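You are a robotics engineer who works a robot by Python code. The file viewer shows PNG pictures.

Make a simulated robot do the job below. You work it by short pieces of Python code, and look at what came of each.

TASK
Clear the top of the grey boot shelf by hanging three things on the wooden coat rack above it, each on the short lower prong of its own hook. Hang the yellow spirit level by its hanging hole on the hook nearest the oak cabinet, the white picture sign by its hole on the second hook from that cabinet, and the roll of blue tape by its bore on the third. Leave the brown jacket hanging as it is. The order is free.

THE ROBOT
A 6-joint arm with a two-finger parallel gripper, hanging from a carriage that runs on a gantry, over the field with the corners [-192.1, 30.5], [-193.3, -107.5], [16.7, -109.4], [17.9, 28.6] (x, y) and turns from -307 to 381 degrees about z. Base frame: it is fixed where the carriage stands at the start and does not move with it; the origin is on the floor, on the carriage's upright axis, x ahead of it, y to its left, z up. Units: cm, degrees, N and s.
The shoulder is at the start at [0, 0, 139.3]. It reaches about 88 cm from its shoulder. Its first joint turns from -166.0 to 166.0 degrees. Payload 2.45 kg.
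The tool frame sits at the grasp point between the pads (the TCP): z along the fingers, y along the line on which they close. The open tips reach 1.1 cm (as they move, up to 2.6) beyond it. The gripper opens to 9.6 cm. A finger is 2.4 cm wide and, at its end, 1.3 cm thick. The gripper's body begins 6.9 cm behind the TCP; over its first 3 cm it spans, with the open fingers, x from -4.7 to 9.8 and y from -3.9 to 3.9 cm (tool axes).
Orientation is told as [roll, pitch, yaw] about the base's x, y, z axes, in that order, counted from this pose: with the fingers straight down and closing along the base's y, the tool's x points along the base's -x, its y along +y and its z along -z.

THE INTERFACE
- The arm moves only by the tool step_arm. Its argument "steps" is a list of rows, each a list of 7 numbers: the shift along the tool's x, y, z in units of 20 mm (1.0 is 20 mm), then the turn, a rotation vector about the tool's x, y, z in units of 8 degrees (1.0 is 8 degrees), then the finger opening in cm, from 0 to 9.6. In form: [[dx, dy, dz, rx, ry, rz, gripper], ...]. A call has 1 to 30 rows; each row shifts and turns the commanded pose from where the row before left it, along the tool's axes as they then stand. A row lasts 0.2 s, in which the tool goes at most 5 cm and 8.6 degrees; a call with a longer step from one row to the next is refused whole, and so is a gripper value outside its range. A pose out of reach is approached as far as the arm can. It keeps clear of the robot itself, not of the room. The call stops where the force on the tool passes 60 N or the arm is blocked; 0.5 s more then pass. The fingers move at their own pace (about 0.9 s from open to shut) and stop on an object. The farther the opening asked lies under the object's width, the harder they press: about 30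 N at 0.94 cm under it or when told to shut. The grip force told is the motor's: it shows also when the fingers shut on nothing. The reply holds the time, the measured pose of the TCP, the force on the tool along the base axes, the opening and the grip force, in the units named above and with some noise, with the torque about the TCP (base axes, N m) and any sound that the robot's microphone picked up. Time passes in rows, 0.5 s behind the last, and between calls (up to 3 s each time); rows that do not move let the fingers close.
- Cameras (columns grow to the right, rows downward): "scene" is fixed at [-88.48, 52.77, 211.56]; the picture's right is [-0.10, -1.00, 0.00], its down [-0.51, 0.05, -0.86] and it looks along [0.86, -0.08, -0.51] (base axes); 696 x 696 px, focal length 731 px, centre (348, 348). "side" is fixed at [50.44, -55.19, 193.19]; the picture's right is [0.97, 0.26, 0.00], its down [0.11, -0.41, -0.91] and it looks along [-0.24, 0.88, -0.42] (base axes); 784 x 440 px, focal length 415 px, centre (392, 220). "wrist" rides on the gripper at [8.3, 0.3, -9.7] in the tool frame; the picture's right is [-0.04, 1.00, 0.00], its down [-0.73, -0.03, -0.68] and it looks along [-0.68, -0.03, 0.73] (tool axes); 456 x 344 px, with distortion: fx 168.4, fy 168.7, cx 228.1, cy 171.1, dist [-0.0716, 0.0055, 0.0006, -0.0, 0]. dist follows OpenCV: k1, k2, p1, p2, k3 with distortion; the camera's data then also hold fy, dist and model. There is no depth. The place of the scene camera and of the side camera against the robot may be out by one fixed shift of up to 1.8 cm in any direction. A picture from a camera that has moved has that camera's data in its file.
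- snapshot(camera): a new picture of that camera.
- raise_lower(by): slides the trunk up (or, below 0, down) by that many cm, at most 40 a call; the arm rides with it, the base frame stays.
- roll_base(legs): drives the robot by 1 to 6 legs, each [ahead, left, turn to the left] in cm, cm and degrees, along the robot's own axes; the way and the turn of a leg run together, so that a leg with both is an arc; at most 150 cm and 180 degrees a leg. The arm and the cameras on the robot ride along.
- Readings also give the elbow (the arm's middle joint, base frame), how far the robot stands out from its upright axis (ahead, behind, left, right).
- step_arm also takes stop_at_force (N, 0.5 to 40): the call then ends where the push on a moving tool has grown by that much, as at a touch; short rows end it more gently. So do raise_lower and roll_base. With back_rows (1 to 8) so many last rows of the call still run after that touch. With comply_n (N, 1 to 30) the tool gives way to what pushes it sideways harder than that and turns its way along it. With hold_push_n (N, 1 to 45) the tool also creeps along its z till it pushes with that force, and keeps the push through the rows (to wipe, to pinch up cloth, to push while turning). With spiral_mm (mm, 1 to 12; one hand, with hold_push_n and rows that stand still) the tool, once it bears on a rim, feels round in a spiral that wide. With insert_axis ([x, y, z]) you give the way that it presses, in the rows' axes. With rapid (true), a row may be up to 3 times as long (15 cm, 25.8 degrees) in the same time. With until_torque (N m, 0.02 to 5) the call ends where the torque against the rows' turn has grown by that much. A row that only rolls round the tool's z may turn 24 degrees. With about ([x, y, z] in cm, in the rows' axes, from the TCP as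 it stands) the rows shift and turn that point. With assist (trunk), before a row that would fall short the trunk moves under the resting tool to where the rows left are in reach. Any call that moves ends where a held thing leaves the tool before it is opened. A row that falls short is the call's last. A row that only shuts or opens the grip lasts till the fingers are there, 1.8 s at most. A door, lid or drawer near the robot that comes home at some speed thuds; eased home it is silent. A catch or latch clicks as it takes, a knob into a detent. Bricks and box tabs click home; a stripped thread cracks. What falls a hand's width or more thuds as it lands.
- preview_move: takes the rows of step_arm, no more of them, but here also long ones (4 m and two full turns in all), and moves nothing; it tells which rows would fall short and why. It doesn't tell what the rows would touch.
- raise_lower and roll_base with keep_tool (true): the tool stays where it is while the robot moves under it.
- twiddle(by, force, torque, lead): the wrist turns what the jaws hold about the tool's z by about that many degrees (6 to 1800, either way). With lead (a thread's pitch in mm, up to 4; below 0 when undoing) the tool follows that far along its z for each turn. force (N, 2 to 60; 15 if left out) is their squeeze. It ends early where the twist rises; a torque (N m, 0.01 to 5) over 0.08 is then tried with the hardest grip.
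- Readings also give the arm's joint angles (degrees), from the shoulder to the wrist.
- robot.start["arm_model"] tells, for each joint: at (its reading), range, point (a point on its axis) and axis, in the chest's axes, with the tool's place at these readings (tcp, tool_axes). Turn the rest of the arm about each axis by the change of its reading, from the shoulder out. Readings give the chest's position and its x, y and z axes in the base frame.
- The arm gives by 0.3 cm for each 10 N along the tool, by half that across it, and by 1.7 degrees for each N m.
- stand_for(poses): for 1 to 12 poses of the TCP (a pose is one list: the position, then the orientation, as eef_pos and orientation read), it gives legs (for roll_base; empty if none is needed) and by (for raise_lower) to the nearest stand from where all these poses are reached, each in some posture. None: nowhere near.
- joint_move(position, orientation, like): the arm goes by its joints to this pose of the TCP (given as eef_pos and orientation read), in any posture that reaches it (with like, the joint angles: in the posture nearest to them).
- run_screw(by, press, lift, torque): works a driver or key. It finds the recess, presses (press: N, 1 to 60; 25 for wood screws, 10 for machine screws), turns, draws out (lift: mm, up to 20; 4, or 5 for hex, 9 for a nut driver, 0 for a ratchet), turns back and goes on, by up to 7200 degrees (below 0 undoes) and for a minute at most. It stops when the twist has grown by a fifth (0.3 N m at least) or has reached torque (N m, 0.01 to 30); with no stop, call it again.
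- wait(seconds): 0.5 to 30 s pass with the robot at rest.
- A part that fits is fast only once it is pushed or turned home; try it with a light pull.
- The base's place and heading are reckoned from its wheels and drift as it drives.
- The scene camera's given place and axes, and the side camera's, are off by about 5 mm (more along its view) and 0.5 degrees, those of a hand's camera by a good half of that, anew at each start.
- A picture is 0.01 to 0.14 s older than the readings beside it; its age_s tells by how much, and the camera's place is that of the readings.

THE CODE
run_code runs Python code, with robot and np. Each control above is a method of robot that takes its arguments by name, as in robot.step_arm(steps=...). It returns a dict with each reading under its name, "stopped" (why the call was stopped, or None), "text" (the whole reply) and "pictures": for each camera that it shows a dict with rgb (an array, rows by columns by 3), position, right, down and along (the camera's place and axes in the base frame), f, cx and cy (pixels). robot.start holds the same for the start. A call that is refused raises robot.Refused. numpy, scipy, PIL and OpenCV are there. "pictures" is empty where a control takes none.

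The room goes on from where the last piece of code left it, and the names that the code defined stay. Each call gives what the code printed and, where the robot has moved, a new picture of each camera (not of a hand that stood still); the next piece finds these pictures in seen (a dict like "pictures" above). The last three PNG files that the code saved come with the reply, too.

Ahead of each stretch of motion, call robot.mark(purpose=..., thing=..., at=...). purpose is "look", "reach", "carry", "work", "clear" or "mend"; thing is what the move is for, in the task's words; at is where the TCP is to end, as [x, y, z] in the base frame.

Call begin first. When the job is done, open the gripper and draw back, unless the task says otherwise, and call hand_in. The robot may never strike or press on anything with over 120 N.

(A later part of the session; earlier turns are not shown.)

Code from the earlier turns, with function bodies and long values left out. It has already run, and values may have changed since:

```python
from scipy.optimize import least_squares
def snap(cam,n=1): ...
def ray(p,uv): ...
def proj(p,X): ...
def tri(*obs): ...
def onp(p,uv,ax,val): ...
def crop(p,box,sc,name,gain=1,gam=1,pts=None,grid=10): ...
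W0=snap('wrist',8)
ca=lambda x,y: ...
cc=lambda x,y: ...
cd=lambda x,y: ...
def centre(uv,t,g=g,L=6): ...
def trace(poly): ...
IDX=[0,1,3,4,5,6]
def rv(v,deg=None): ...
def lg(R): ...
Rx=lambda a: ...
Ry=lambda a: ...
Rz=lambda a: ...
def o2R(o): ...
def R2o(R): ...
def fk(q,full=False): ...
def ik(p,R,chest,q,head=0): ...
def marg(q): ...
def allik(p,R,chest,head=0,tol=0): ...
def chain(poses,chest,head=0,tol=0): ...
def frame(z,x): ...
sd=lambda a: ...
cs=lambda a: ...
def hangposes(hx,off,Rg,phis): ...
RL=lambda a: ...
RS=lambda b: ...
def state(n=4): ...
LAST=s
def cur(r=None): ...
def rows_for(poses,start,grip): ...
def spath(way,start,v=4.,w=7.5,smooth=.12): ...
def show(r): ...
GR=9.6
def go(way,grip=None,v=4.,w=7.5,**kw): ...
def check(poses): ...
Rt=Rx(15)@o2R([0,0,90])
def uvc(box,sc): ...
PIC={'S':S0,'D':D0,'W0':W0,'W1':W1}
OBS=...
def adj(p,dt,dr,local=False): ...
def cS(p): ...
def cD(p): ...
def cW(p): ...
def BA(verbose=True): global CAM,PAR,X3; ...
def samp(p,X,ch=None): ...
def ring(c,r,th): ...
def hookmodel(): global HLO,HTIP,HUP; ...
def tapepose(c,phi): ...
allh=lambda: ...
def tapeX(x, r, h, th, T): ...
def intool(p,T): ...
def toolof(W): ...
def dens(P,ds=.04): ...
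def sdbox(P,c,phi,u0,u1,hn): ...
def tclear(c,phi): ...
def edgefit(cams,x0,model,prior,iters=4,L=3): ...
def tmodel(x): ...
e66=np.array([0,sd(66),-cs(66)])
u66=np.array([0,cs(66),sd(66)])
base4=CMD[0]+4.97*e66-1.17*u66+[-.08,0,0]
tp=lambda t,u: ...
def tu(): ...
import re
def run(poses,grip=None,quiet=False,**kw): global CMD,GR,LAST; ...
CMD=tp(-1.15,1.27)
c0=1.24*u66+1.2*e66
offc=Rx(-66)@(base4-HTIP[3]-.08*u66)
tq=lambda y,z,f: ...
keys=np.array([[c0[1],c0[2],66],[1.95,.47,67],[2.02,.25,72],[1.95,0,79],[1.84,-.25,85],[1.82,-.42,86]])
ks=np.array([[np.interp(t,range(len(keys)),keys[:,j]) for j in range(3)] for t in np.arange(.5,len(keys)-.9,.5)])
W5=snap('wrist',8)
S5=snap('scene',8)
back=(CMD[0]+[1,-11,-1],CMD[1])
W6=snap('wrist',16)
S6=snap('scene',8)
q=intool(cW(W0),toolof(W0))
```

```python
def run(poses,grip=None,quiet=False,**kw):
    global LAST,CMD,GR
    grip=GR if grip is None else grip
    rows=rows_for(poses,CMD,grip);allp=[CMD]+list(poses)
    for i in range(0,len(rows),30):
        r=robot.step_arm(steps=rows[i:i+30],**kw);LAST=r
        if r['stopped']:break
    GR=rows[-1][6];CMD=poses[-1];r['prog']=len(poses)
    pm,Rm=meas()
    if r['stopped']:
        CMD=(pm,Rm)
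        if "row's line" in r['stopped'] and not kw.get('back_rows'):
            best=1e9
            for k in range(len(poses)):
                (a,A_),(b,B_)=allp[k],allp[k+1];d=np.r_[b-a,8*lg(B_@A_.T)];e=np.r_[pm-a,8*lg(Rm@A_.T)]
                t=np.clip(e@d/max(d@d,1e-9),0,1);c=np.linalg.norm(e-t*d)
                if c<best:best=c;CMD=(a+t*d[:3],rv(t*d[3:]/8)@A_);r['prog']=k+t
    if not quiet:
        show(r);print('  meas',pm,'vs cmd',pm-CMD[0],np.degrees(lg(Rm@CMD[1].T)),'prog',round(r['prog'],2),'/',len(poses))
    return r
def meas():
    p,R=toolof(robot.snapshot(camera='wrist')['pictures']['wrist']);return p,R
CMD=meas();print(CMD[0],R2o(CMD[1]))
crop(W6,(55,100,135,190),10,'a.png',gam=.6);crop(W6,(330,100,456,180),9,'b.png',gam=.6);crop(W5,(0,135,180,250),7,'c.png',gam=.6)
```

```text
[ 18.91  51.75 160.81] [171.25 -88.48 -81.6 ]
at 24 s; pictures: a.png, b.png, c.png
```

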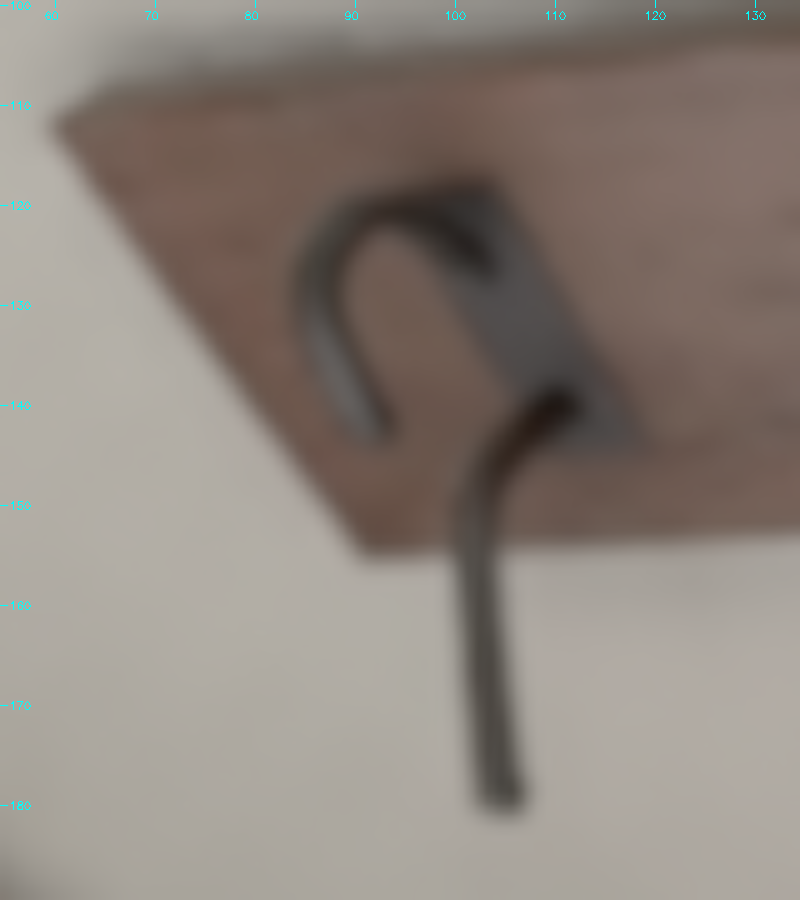

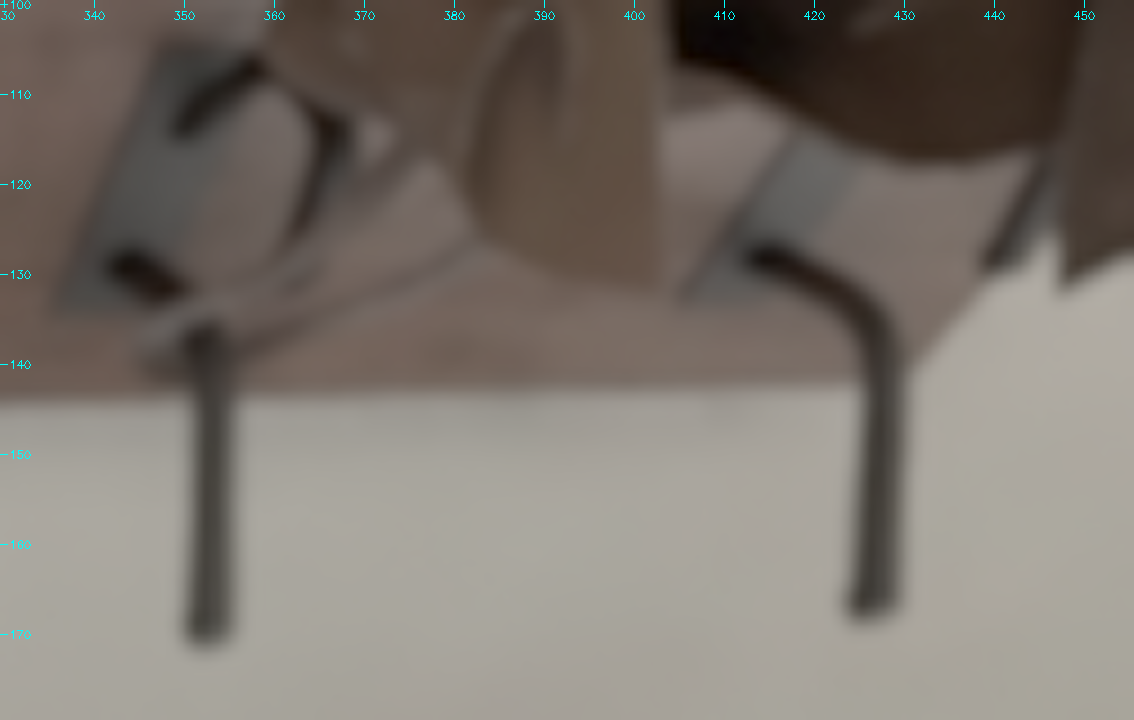

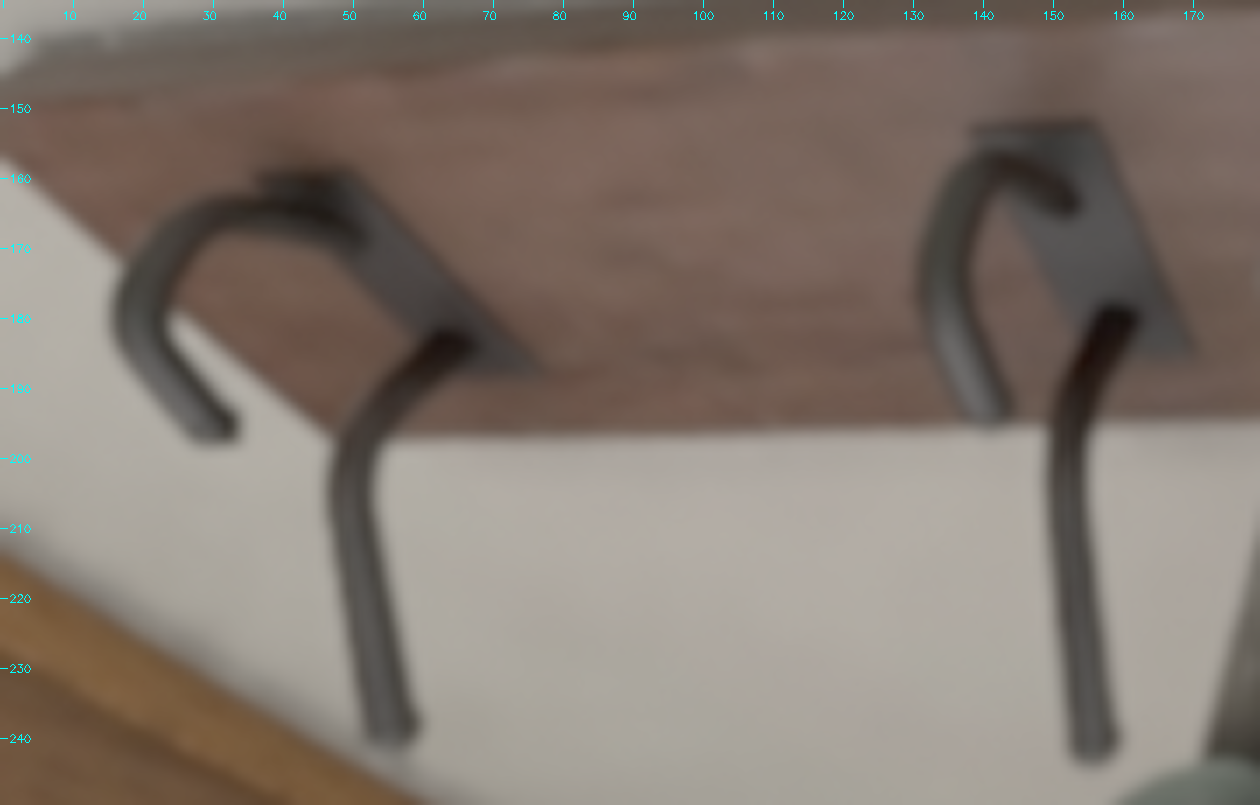

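```python
a6=uvc((55,100),10);b6=uvc((330,100),9);c5=uvc((0,135),7);PIC['W5']=W5;PIC['W6']=W6
for n,uv in dict(up1=a6(501,791),lo1=a6(368,426),bBR=a6(44,124),bTR=a6(361,561),up4=b6(208,626),up5=b6(872,599)).items():OBS[n]['W6']=uv
for n,uv in dict(up1=c5(391,723),lo1=c5(212,422),up2=c5(1094,740),lo2=c5(990,408),bTR=c5(330,440)).items():OBS[n]['W5']=uv
BA();hookmodel();print(HTIP)
Rp=Rx(10)@o2R([0,0,90])
path=spath([([21,44,135],Rx(55)@o2R([0,0,90])),([23.2,50.5,98],Rp),([23.2,51.0,86.6],Rp)],CMD)
check(path)
for z in(139.4,131):
  for b in(35,45):print(z,b,*[q.round() for q in allik([23,23.7,82.7],RS(b),np.array([0,0,z]),tol=10)],'| pre',*[q.round() for q in allik(np.array([23,23.7,82.7])-9*RS(b)[:,2],RS(b),np.array([0,0,z]),tol=10)])
```

```text
rms 0.5683697643681558 max 2.950286423310473 [ 0.99  1.01 -0.17 -0.14  0.21  0.03 -0.31 -0.47 -0.46  0.26 -0.09 -0.05  0.1  -0.1  -0.09  0.02 -0.02  0.06 -0.3  -0.35  0.11] [ 1.   -3.92 -2.11]
shole [32.34 41.35 83.21] [0.08 0.12 0.1 ]
sTL [34.01 49.15 83.21] [0.09 0.13 0.1 ]
sTR [33.95 33.53 83.2 ] [0.08 0.1  0.1 ]
sBL [12.44 49.27 83.23] [0.11 0.12 0.1 ]
sBR [12.38 33.8  83.21] [0.12 0.12 0.11]
head [25.91 39.92 83.22] [0.1  0.12 0.1 ]
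foot [20.96 42.33 83.22] [0.11 0.13 0.11]
lv1 [60.39 28.69 84.21] [0.12 0.11 0.15]
lv2 [55.25 28.6  84.33] [0.1  0.12 0.16]
lv3 [55.33 28.61 82.68] [0.1  0.12 0.18]
lv4 [60.25 28.62 82.6 ] [0.14 0.12 0.17]
shc [65.01 26.7  82.35] [0.18 0.13 0.23]
up1 [ 41.24  61.14 171.88] [0.09 0.07 0.07]
up2 [ 27.23  61.25 171.88] [0.07 0.07 0.07]
up3 [ 13.22  61.36 171.88] [0.08 0.07 0.07]
up4 [ -0.79  61.51 171.88] [0.1  0.07 0.07]
up5 [-14.78  61.63 171.88] [0.12 0.07 0.07]
sTRb [33.87 33.58 82.35] [0.18 0.17 0.2 ]
lv5 [55.71 59.78 84.1 ] [0.12 0.36 0.22]
lhole [58.42 58.87 82.9 ] [0.24 0.65 0.4 ]
lo1 [ 41.24  63.42 165.66] [0.09 0.08 0.07]
lo2 [ 27.24  63.53 165.65] [0.07 0.08 0.07]
lo3 [ 13.23  63.64 165.64] [0.09 0.07 0.07]
lo4 [ -0.79  63.79 165.65] [0.1  0.07 0.07]
lo5 [-14.78  63.91 165.65] [0.12 0.07 0.07]
bBR [ 48.23  67.83 161.99] [0.13 0.14 0.1 ]
bTR [ 48.09  67.73 171.62] [0.12 0.09 0.09]
{1: array([ 41.26,  63.39, 165.61]), 2: array([ 27.25,  63.51, 165.61]), 3: array([ 13.24,  63.61, 165.61]), 4: array([ -0.77,  63.77, 165.61]), 5: array([-14.76,  63.89, 165.61])}
check n 21 margin -7.5 maxjump 8.7 [-64.  32.   0.  59.   4. -82. -26.]
139.4 35 [-28. -21.   0.  71. 142. -47. -62.] [-28. -21.   0.  71. -38.  47. 118.] [ 152.  -44.    0.   71.  -29. -114. -103.] | pre [ 19. -29.   0.  74. 101. -79. -45.] [-160.  -40.    0.   74.  -77.  -99. -124.]
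139.4 45 [-48. -22.   0.  72.   4.  41.  87.] [ 132.  -44.    0.   71.    3. -118.  -89.] | pre [-60. -32.   0.  75.  20.  49.  77.] [ -60.  -32.    0.   75. -161.  -49. -103.]
131 35 [-28. -30.   0.  96. 129. -35. -45.] [-28. -30.   0.  96. -51.  35. 135.] [ 152.  -57.    0.   96.  -33. -124. -110.] | pre [ 19. -38.   0.  99.  98. -77. -31.] [-160.  -51.    0.   99.  -79. -101. -136.]
131 45 [ -48.  -31.    0.   96. -174.  -25.  -96.] [-48. -31.   0.  96.   6.  25.  84.] | pre [-60. -43.   0.  99.  25.  36.  69.] [ -60.  -43.    0.   99. -155.  -36. -111.]
at 24 s; pictures: none, as the robot has not moved
```

```python
CH=lambda:np.array(LAST['chest position'],float)
def qnow(): return ik(*CMD,CH(),LAST['joint angles'],LAST['robot x, y, heading'][2])[0]
def jway(qa,qb,n=6):
    H=Rz(LAST['robot x, y, heading'][2]+1e-9);out=[]
    for t in np.arange(1,n+1)/n:
        p,R=fk(qa+(qb-qa)*t);out.append((H@p+CH(),H@R))
    return out
qa=qnow();qb=ik([23.2,48,97],Rp,CH(),[-64,32,0,59,4,-82,-26])[0]
for p,R in jway(qa,qb):print(p,R[:,2])
path=spath(jway(qa,qb)+[([23.2,51.0,90],Rp),([23.2,51.0,86.2],Rp)],CMD)
if check(path)>0 and max(p[1] for p,R in path)<58:
    robot.mark(purpose='reach',thing='white picture sign',at=[23.2,51,85.1])
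    run(path,6.0)
    W7=snap('wrist',8);S7=snap('scene',8);D7=snap('side',8)
    crop(W7,(0,0,456,344),3,'a.png',gam=.75,grid=20,pts=proj(cW(W7),[X3[n] for n in('shole','sTL','sTR','sBL','sBR','head','foot')]));crop(S7,(270,480,400,650),6,'b.png',gam=.7)
```

```text
[ 22.4   55.87 151.42] [ 0.06  0.98 -0.19]
[ 24.79  58.28 140.82] [ 0.09  0.91 -0.4 ]
[ 26.01  58.76 129.53] [ 0.09  0.79 -0.61]
[ 26.07  57.19 118.1 ] [ 0.08  0.62 -0.78]
[ 25.09  53.56 107.08] [ 0.04  0.41 -0.91]
[23.2 48.  97. ] [ 0.    0.17 -0.98]
check n 22 margin 11.0 maxjump 9.3 [-64.  32.   0.  58.   4. -81. -27.]
at 24 s; pictures: none, as the robot has not moved
```

```python
way=[(p-[0,2.5*np.sin(np.pi*(i+1)/6),0],R) for i,(p,R) in enumerate(jway(qa,qb))]
path=spath(way+[([23.2,51.0,90],Rp),([23.2,51.0,86.2],Rp)],CMD)
if check(path)>0:
    robot.mark(purpose='reach',thing='white picture sign',at=[23.2,51,85.1])
    run(path,6.0)
    W7=snap('wrist',8);S7=snap('scene',8);D7=snap('side',8)
    crop(W7,(0,0,456,344),3,'a.png',gam=.75,grid=20,pts=proj(cW(W7),[X3[n] for n in('shole','sTL','sTR','sBL','sBR','head','foot')]));crop(S7,(270,480,400,650),6,'b.png',gam=.7)
```

```text
check n 22 margin 10.5 maxjump 8.9 [-64.  32.   0.  58.   4. -81. -27.]
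{'t': 28.9, 'eef_pos': [23.25, 50.83, 86.23], 'orientation': [0.2, -9.8, 90.2], 'force': [-0.2, -0.9, 1.1], 'torque': [0.03, -0.01, 0.01], 'gripper_width': 6.04, 'grasp_force': 0.0, 'joint angles': [-63.7, 32.4, 0.0, 58.0, 4.6, -81.7, -26.9], 'chest position': [-0.01, 0.06, 139.39], 'stopped': None}
  >> joints allow a turn about the tool's z of: [200.0, -140.0]
  meas [23.18 50.83 86.11] vs cmd [-0.02 -0.17 -0.09] [-0.15  0.07  0.34] prog 22 / 22
at 29 s; pictures: scene, wrist, side, a.png, b.png
```

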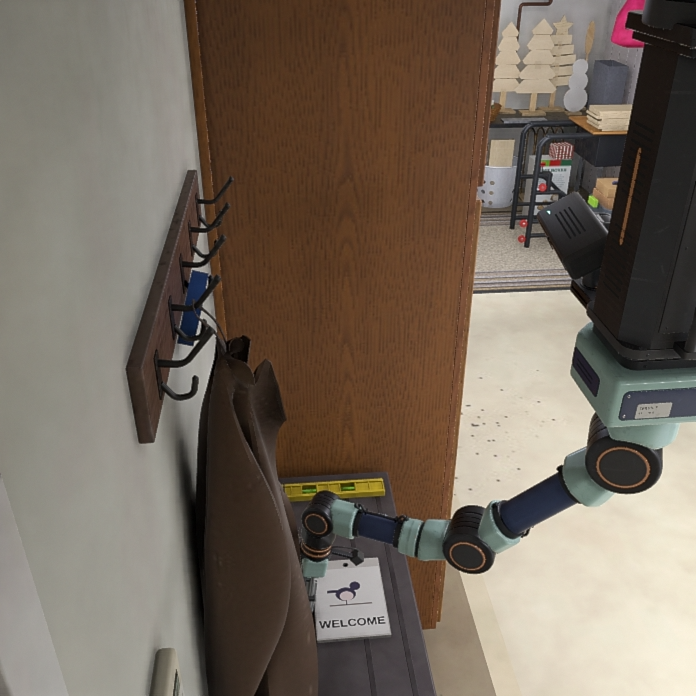

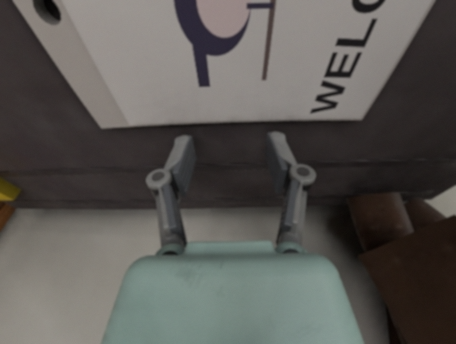

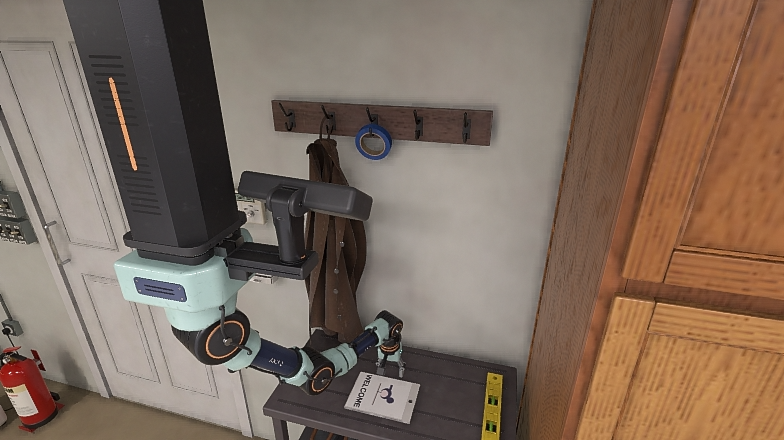

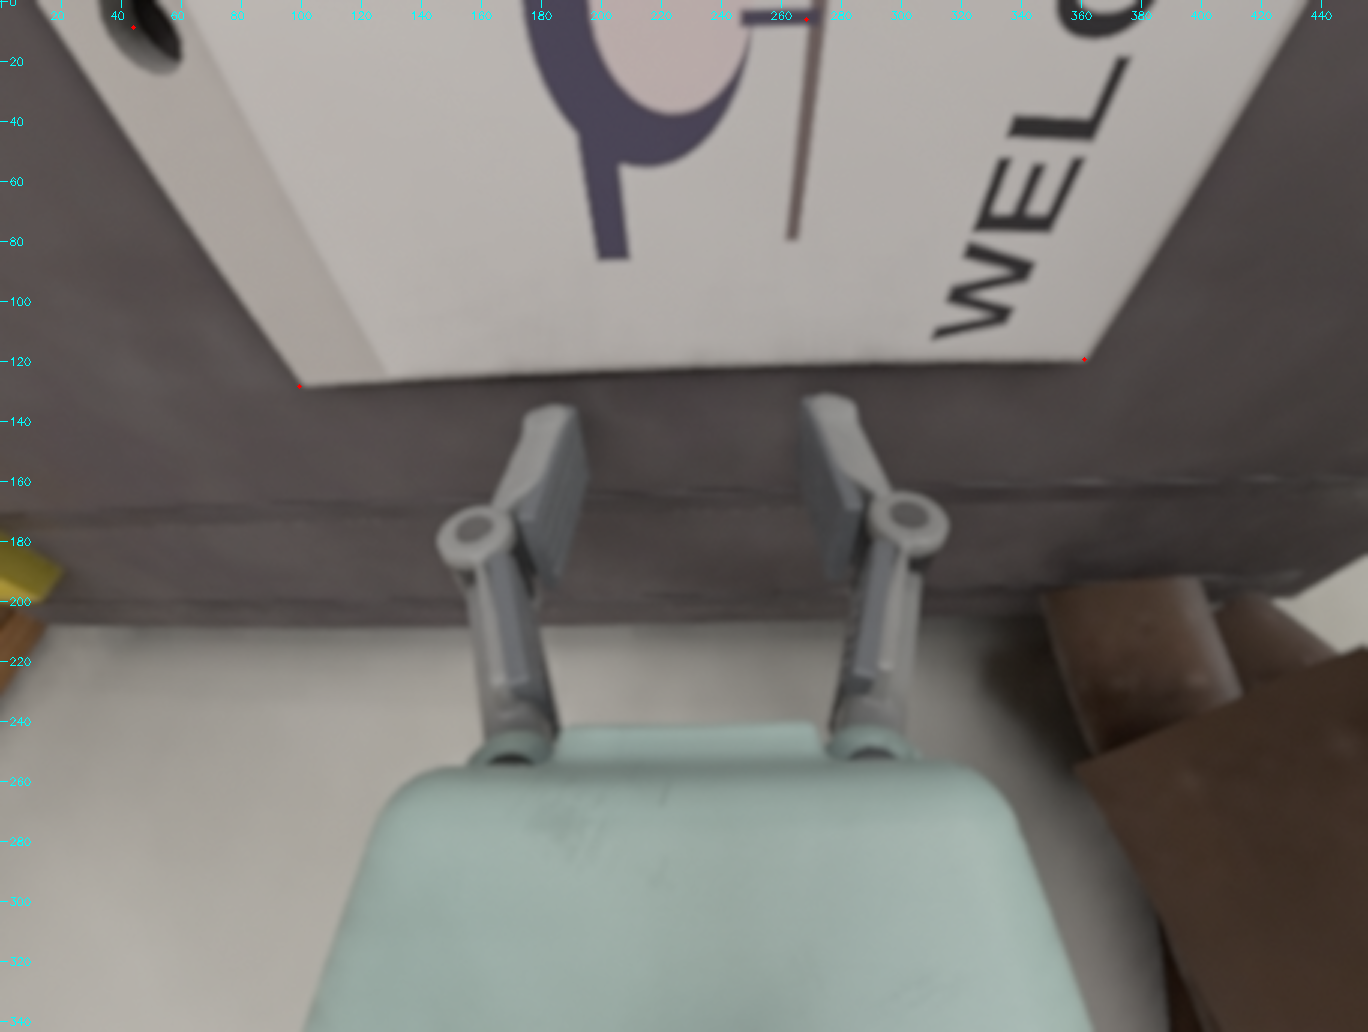

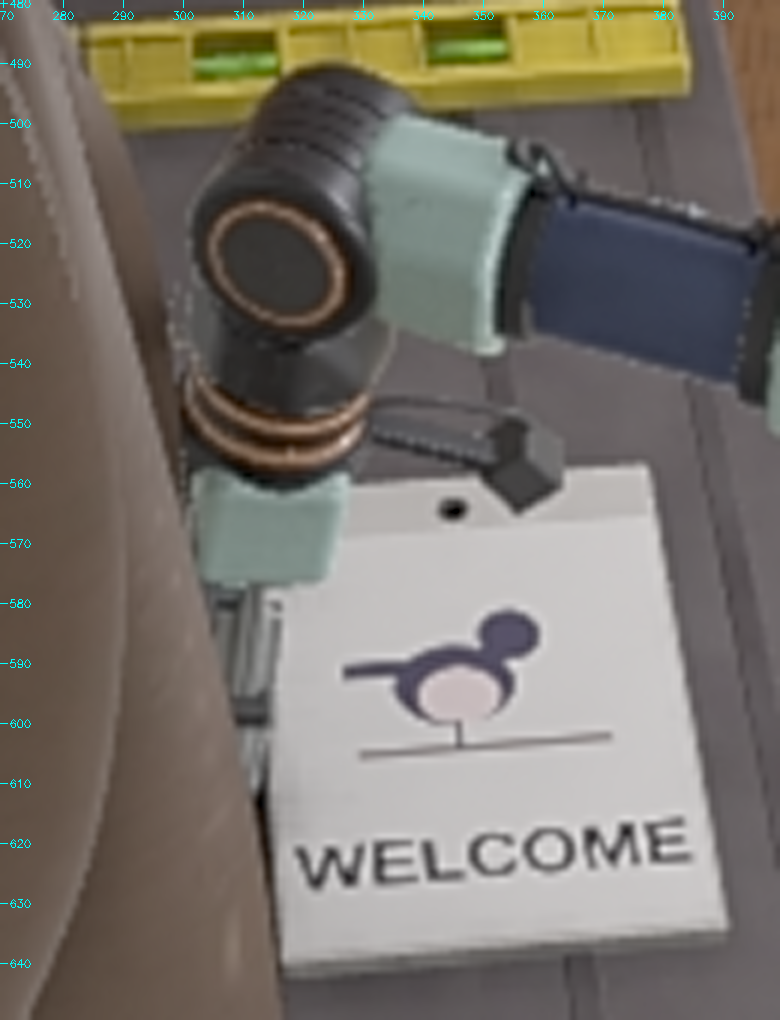

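```python
w=cW(W7)
for uv in[(33,0),(40,14),(47,22),(54,24.5),(60,19),(58,9),(52,0),(40,47),(12,0)]:print(onp(w,uv,2,83.21)-X3['shole'])
robot.mark(purpose='work',thing='white picture sign',at=[23.1,38.0,85.2])
ps=[(np.array([23.2,51.0,z]),Rp) for z in(85.8,85.45)]+[(np.array([23.2,50.85,85.22]),Rp)]+[(np.array([23.2-.009*(51-y),y,85.2]),Rp) for y in np.linspace(50.45,38.15,26)]
r=run(ps,stop_at_force=10)
W8=snap('wrist',8);S8=snap('scene',8);D8=snap('side',8)
crop(W8,(0,0,456,344),3,'a.png',gam=.75,grid=20);crop(S8,(330,500,470,660),6,'b.png',gam=.7)
```

```text
[ 0.32 -0.41 -0.  ]
[ 0.41  0.18 -0.  ]
[ 0.29  0.56 -0.  ]
[-0.03  0.73 -0.  ]
[-0.55  0.56 -0.  ]
[-0.75  0.14 -0.  ]
[-0.7  -0.24 -0.  ]
[ 1.71  1.62 -0.  ]
[ 1.44 -0.58 -0.  ]
{'t': 35.2, 'eef_pos': [23.27, 37.99, 85.4], 'orientation': [0.1, -9.9, 90.2], 'force': [-0.5, 0.3, -0.6], 'torque': [0.01, -0.01, -0.01], 'gripper_width': 6.04, 'grasp_force': 0.0, 'joint angles': [-55.7, 11.9, 0.0, 88.3, 5.7, -92.0, -33.9], 'chest position': [-0.01, 0.06, 139.38], 'stopped': None}
  >> joints allow a turn about the tool's z of: [200.0, -130.0]
  meas [23.3  38.05 85.38] vs cmd [ 0.21 -0.1   0.18] [0.04 0.05 0.23] prog 29 / 29
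at 35 s; pictures: scene, wrist, side, a.png, b.png
```

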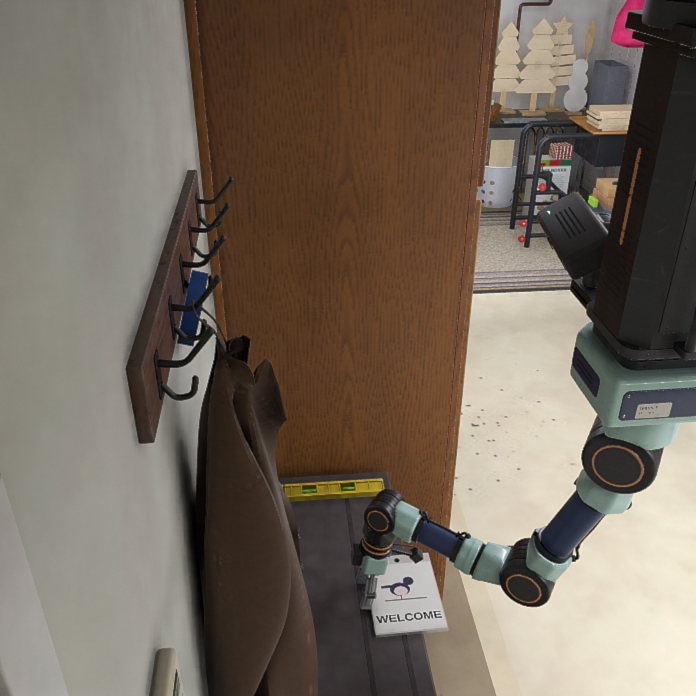

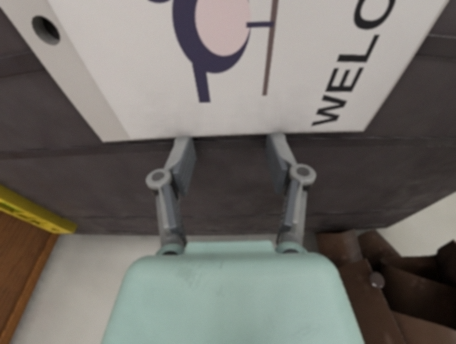

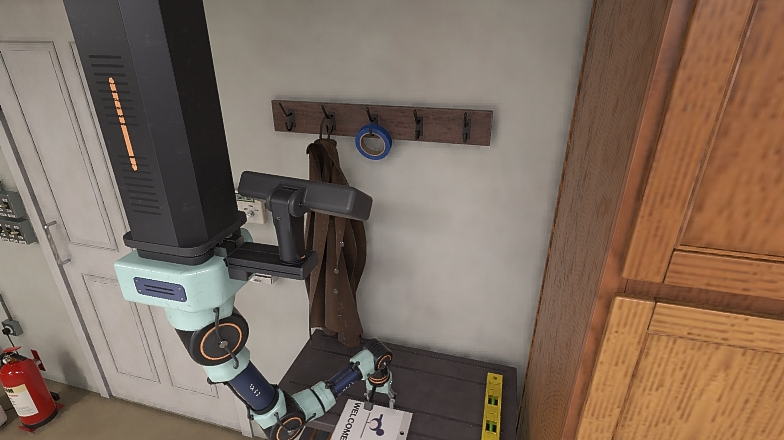

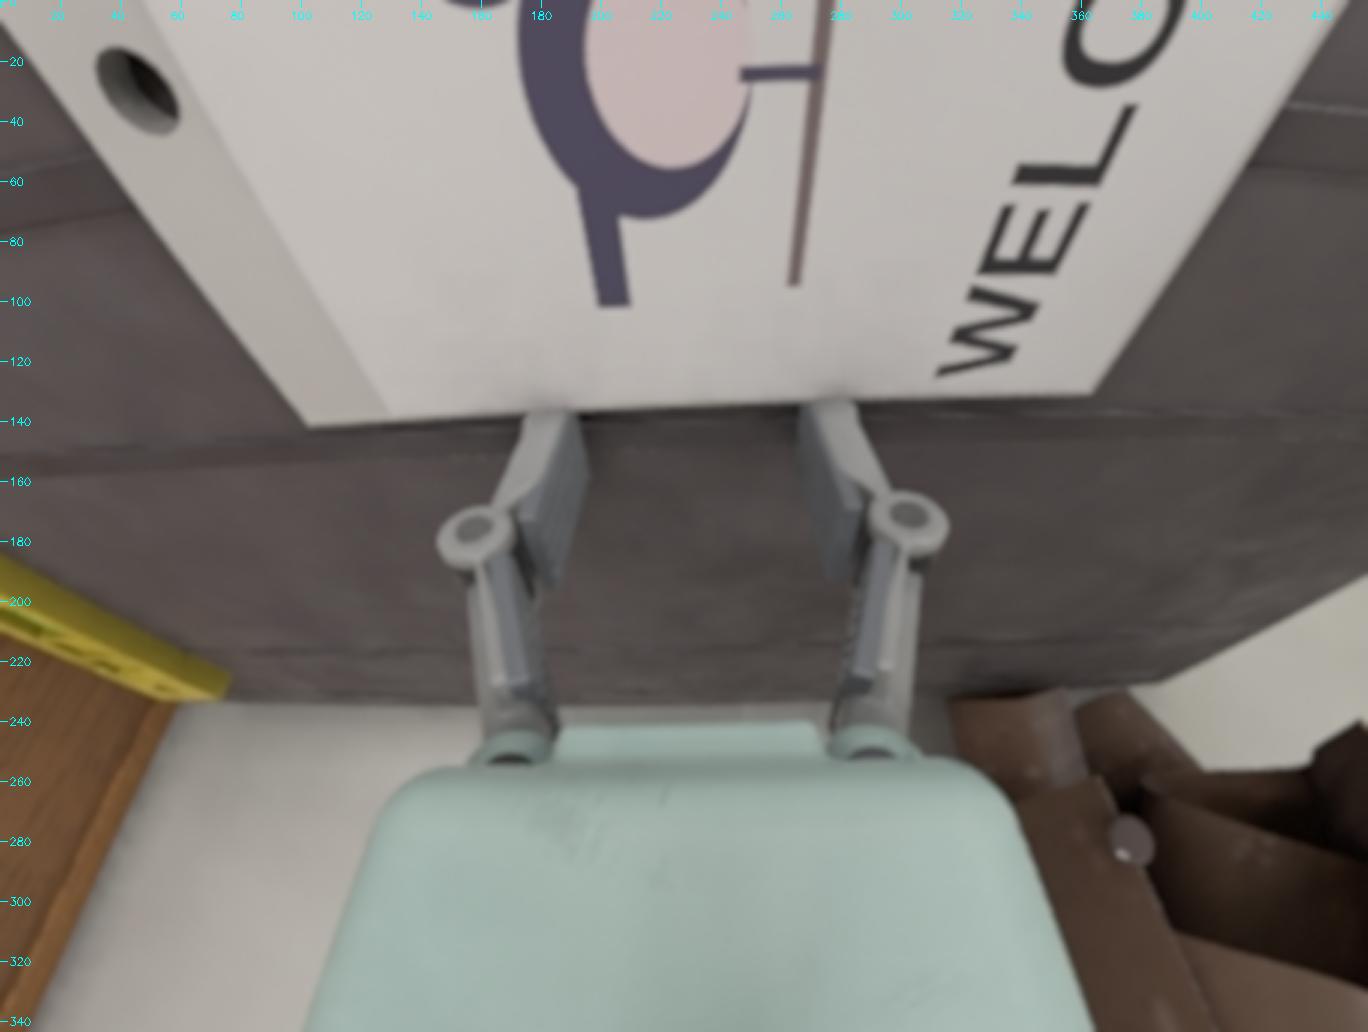

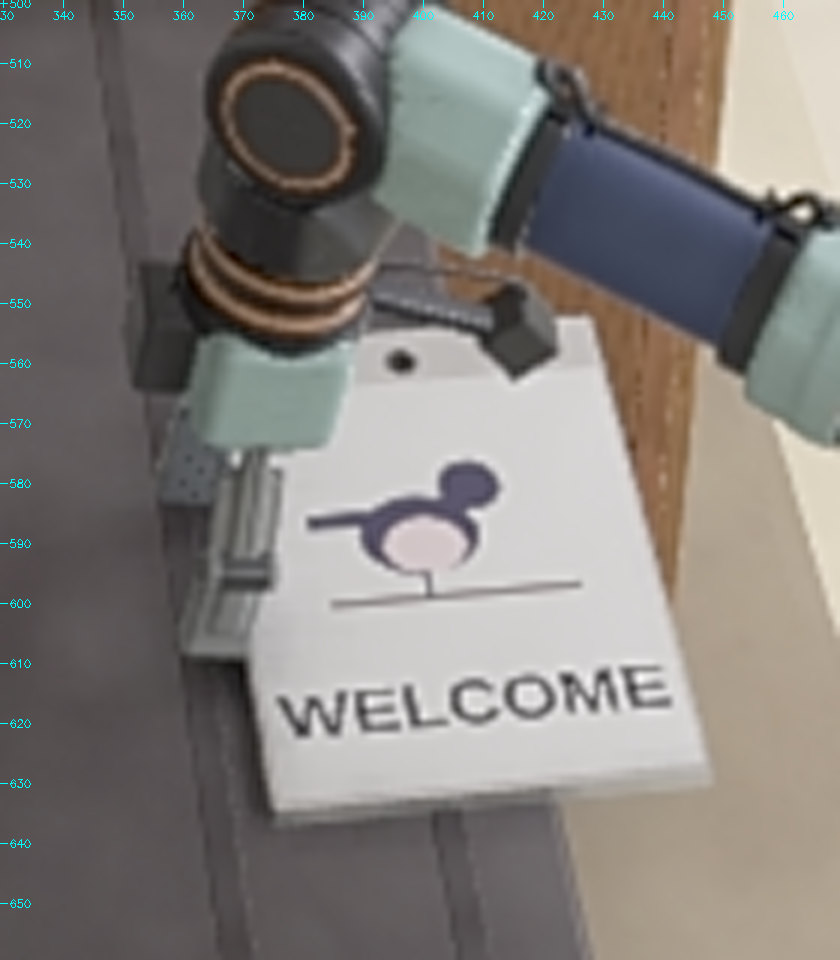

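```python
w=cW(W8);zs=83.21
hp=np.array([onp(w,(x/3-.5,y/3-.5),2,zs) for x,y in[(96,66),(103,50),(118,46),(140,54),(163,75),(177,100),(180,117),(173,132),(160,135),(138,126),(113,103),(100,82)]])
o=least_squares(lambda x:np.hypot(hp[:,0]-x[0],hp[:,1]-x[1])-x[2],[32,29,.6]);print('hole',o.x,o.fun)
print('TL',onp(w,(307/3-.5,427/3-.5),2,zs),'BL',onp(w,(1092/3-.5,394/3-.5),2,zs),'edge',onp(w,(60/3-.5,104/3-.5),2,zs))
a8=uvc((330,500),6)
for xy in[(401,361),(592,314),(712,768),(275,812)]:print(onp(cS(S8),a8(*xy),2,zs))
print('shelf edge',onp(cS(S8),a8(560,806),2,82.2))
pg=np.array([23.,23.7,82.8]);Rg=RS(45)
def handpts(p,R,w):
    h=w/2+1.3;L=[(sx*1.2,sy*h,2.5) for sx in(1,-1) for sy in(1,-1)]+[(sx*1.2,sy*(h+1),-2) for sx in(1,-1) for sy in(1,-1)]+[(x,sy*3.9,-7) for x in(-4.7,3) for sy in(1,-1)]+[(9.8,sy*1.5,z) for sy in(1,-1) for z in(-8,-12)]+[(sx*5,sy*5,-22) for sx in(1,-1) for sy in(1,-1)]
    return np.array(L)@R.T+p
def dbox(P,lo,hi): return np.linalg.norm(np.maximum(np.maximum(np.array(lo)-P,P-np.array(hi)),0),axis=1).min()
qa=ik([23,38.5,93],Rp,CH(),qnow())[0]
for dz in(4,8,12):
    qb=ik(pg-8*Rg[:,2]+[0,0,dz],Rg,CH(),[-60,-32,0,75,20,49,77])[0];print(qa.round(),qb.round())
    for p,R in jway(qa,qb,8):print(p,round(dbox(handpts(p,R,5),[-14,21.5,0],[65,70,83.2]),1))
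pr=robot.preview_move(steps=rows_for(spath([([23,38.5,93],Rp)]+jway(qa,qb,8),CMD),CMD,4));print(pr)
```

```text
hole [32.41 29.38  0.66] [ 0.01  0.01  0.01  0.   -0.02 -0.02  0.    0.02  0.02 -0.01 -0.03 -0.  ]
TL [34.11 37.22 83.21] BL [12.4  37.09 83.21] edge [34.07 29.3  83.21]
[32.51 29.35 83.21]
[34.17 21.49 83.21]
[12.7  21.57 83.21]
[12.44 37.07 83.21]
shelf edge [12.46 26.97 82.2 ]
[ -56.   14.    0.   99.    6. -105.  -32.] [-54. -37.   0.  88.  14.  40.  79.]
[23.33 39.51 88.74] 2.7
[23.4  39.63 85.48] 0.0
[23.23 38.73 83.25] 0.0
[22.82 36.73 82.04] 0.0
[22.13 33.61 81.82] 0.0
[21.07 29.38 82.57] 0.0
[19.51 24.14 84.25] 0.0
[17.34 18.05 86.8 ] 0.8
[ -56.   14.    0.   99.    6. -105.  -32.] [-54. -41.   0.  98.  17.  34.  76.]
[23.03 39.23 89.09] 3.1
[22.84 39.15 86.28] 0.0
[22.48 38.15 84.58] 0.0
[21.97 36.15 83.94] 0.0
[21.29 33.09 84.31] 0.0
[20.37 28.99 85.62] 0.0
[19.1  23.93 87.81] 0.1
[17.34 18.05 90.8 ] 3.9
[ -56.   14.    0.   99.    6. -105.  -32.] [-54. -45.   0. 108.  20.  28.  73.]
[22.71 39.01 89.43] 3.4
[22.24 38.79 87.07] 0.7
[21.67 37.72 85.89] 0.0
[21.05 35.71 85.82] 0.0
[20.39 32.7  86.78] 0.0
[19.62 28.71 88.66] 0.9
[18.65 23.78 91.37] 3.6
[17.34 18.05 94.8 ] 7.8
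{'stopped': None, 'text': "would fall short: row 19, 20, 21, 22 (row 19: the arm can't take that pose from this posture; short by 0.7 cm and 2.0 degrees; another posture of the arm reaches the last pose; with assist the robot looks for a place from which the rows are in reach)", 'would fall short': "row 19, 20, 21, 22 (row 19: the arm can't take that pose from this posture; short by 0.7 cm and 2.0 degrees; another posture of the arm reaches the last pose; with assist the robot looks for a place from which the rows are in reach)", 'pictures': {}}
at 35 s; pictures: scene, wrist, side
```

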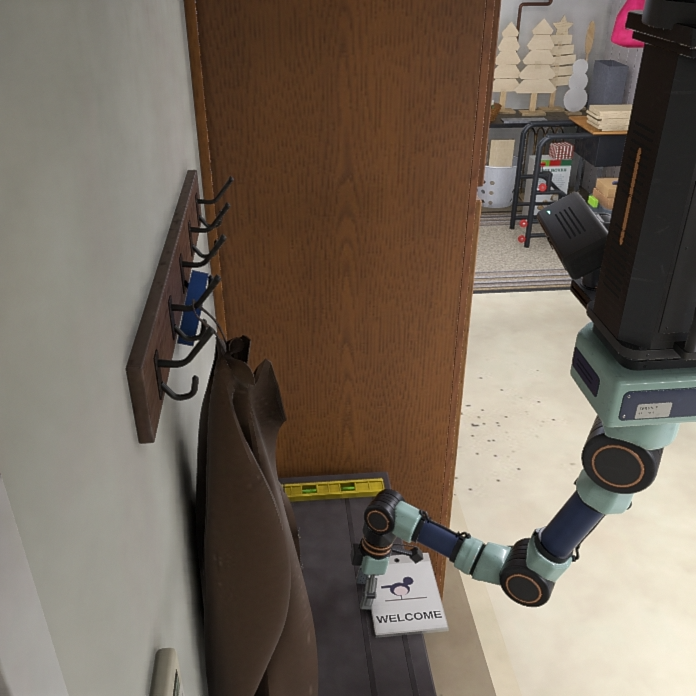

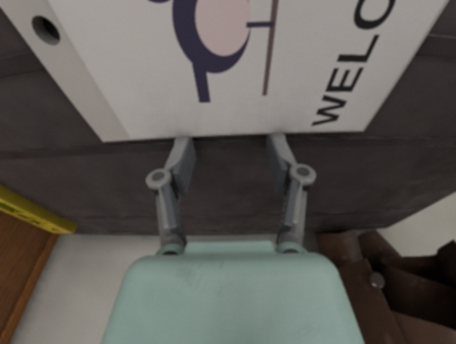

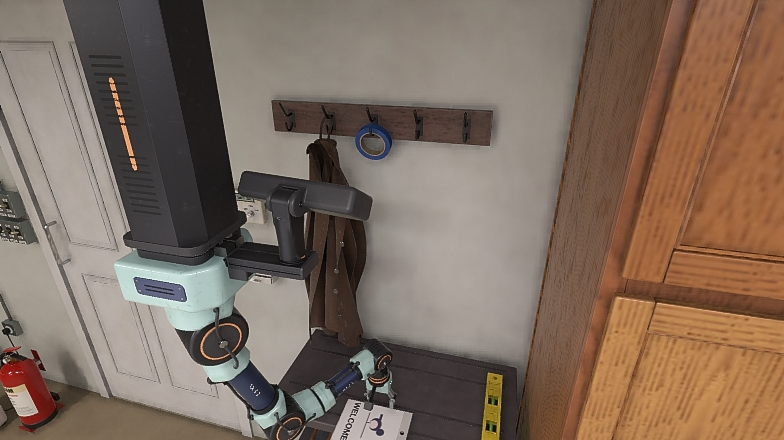

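```python
pg=np.array([25.,23.7,82.8]);Rg=RS(39)
pre=pg+[-1.5,-7,0]
print(allik(pg,Rg,CH()),allik(pre,Rg,CH()))
def sl(A,B,t):return A@rv(lg(A.T@B)*t+1e-12)
def trace_(path,w=5,step=2):
    q=np.array(LAST['joint angles'],float)
    for i,(p,R) in enumerate(path):
        q,e=ik(p,R,CH(),q,LAST['robot x, y, heading'][2])
        if i%step==0 or i==len(path)-1:print(i,p.round(1),R[:,2],q.round()[IDX],round(e,2),round(dbox(handpts(p,R,w),[-14,21.5,0],[65,70,83.2]),1))
way=[([23.3,38.3,90],Rp),([25,29,93],Rz(15)@sl(Rp,Rg,.35)),([24.5,19,90],Rz(10)@sl(Rp,Rg,.75)),(pre+[0,-.5,0],Rg),(pre+[.3,1.2,0],Rg)]
path=spath(way,CMD);check(path);trace_(path)
print(robot.preview_move(steps=rows_for(path+[(pg,Rg)],CMD,4))['text'])
```

```text
[array([-30.16, -19.69,   0.  ,  70.55, 148.92, -43.52, -66.39]), array([-30.12, -19.68,   0.  ,  70.53, -31.13,  43.56, 113.64]), array([ 149.87,  -45.15,    0.  ,   70.51,  -22.87, -113.6 ,  -99.58])] [array([  3.43, -23.8 ,   0.  ,  72.73, 115.17, -63.97, -46.96])]
check n 23 margin 15.6 maxjump 9.2 [ -4. -23.   0.  73. 121. -59. -50.]
0 [23.1 38.2 86.1] [ 0.    0.17 -0.98] [-56.  12.  90.   6. -93. -33.] 0.01 0.3
2 [23.5 37.  90.3] [-0.04  0.24 -0.97] [-52.  11.  99.  11. -99. -33.] 0.0 4.2
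4 [24.2 33.7 91.5] [-0.14  0.42 -0.9 ] [-42.   5. 105.  24. -98. -33.] 0.0 4.8
6 [24.8 30.3 92.6] [-0.2   0.59 -0.78] [-30.   0. 107.  38. -97. -34.] 0.0 5.4
8 [24.9 27.5 92.5] [-0.2   0.73 -0.65] [-21.  -4. 107.  49. -94. -34.] 0.0 5.1
10 [24.8 25.  91.8] [-0.13  0.84 -0.53] [-13.  -9. 106.  58. -90. -33.] 0.0 4.2
12 [24.7 22.5 91. ] [-0.03  0.92 -0.4 ] [ -5. -14. 103.  67. -87. -34.] 0.0 3.3
14 [24.5 20.  90.3] [ 0.09  0.96 -0.28] [  3. -17.  99.  74. -85. -33.] 0.0 2.6
16 [24.3 18.4 88.5] [ 0.25  0.95 -0.17] [  8. -20.  93.  83. -81. -35.] 0.0 1.7
18 [23.9 17.4 86. ] [ 0.42  0.9  -0.08] [ 10. -23.  84.  93. -75. -39.] 0.0 1.9
20 [23.6 16.7 83.6] [ 0.58  0.81 -0.01] [  7. -24.  76. 108. -67. -44.] 0.0 2.2
22 [23.8 17.9 82.8] [ 0.63  0.78 -0.  ] [ -4. -23.  73. 121. -59. -50.] 0.0 0.9
every row is in reach
at 35 s; pictures: scene, wrist, side
```

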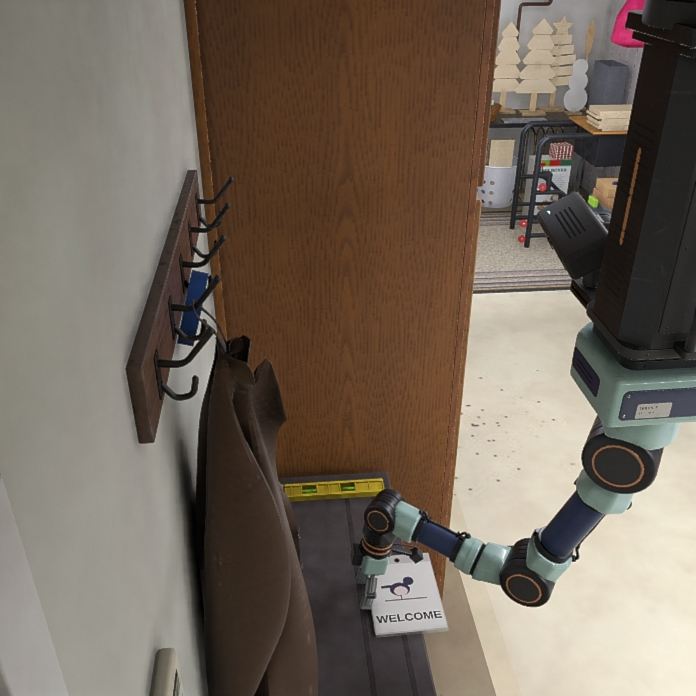

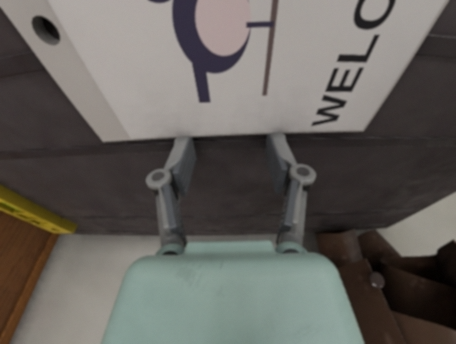

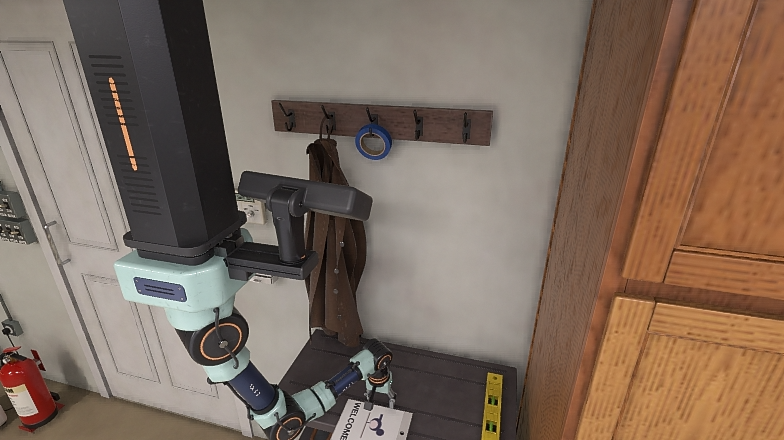

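```python
way=[([23.2,38.6,90],Rp),([25,29,93],Rz(15)@sl(Rp,Rg,.35)),([24.5,18,90.5],Rz(8)@sl(Rp,Rg,.77)),(pre+[0,-.8,0],Rg),(pre+[.2,.8,0],Rg)]
path=spath(way,CMD)
if check(path)>5:
    robot.mark(purpose='reach',thing='white picture sign',at=list(pg))
    run(path,np.r_[[6.]*4,[3.6]*(len(path)-4)])
    W9=snap('wrist',8);S9=snap('scene',8);D9=snap('side',8)
    SC=np.array([[34.11,37.2],[34.19,21.52],[12.55,21.44],[12.42,37.09]])
    SC3=np.r_[np.c_[SC,[83.21]*4],np.c_[SC,[82.35]*4]]
    crop(W9,(0,0,456,344),3,'a.png',gam=.75,grid=20,pts=proj(cW(W9),SC3));crop(S9,(350,530,520,690),6,'b.png',gam=.7,pts=proj(cS(S9),SC3))
```

```text
check n 23 margin 15.8 maxjump 8.9 [ -1. -24.   0.  73. 119. -61. -49.]
{'t': 40.2, 'eef_pos': [24.06, 17.34, 83.01], 'orientation': [90.1, 0.0, -38.7], 'force': [-0.1, 0.2, -0.4], 'torque': [0.0, 0.02, 0.01], 'gripper_width': 3.63, 'grasp_force': 0.2, 'joint angles': [0.1, -23.3, 0.0, 73.0, 117.4, -61.7, -47.4], 'chest position': [-0.01, 0.06, 139.39], 'stopped': None}
  >> joints allow a turn about the tool's z of: [220.0, -120.0]
  meas [24.15 17.51 83.06] vs cmd [0.45 0.01 0.26] [-0.02 -0.21  0.28] prog 23 / 23
at 40 s; pictures: scene, wrist, side, a.png, b.png
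```

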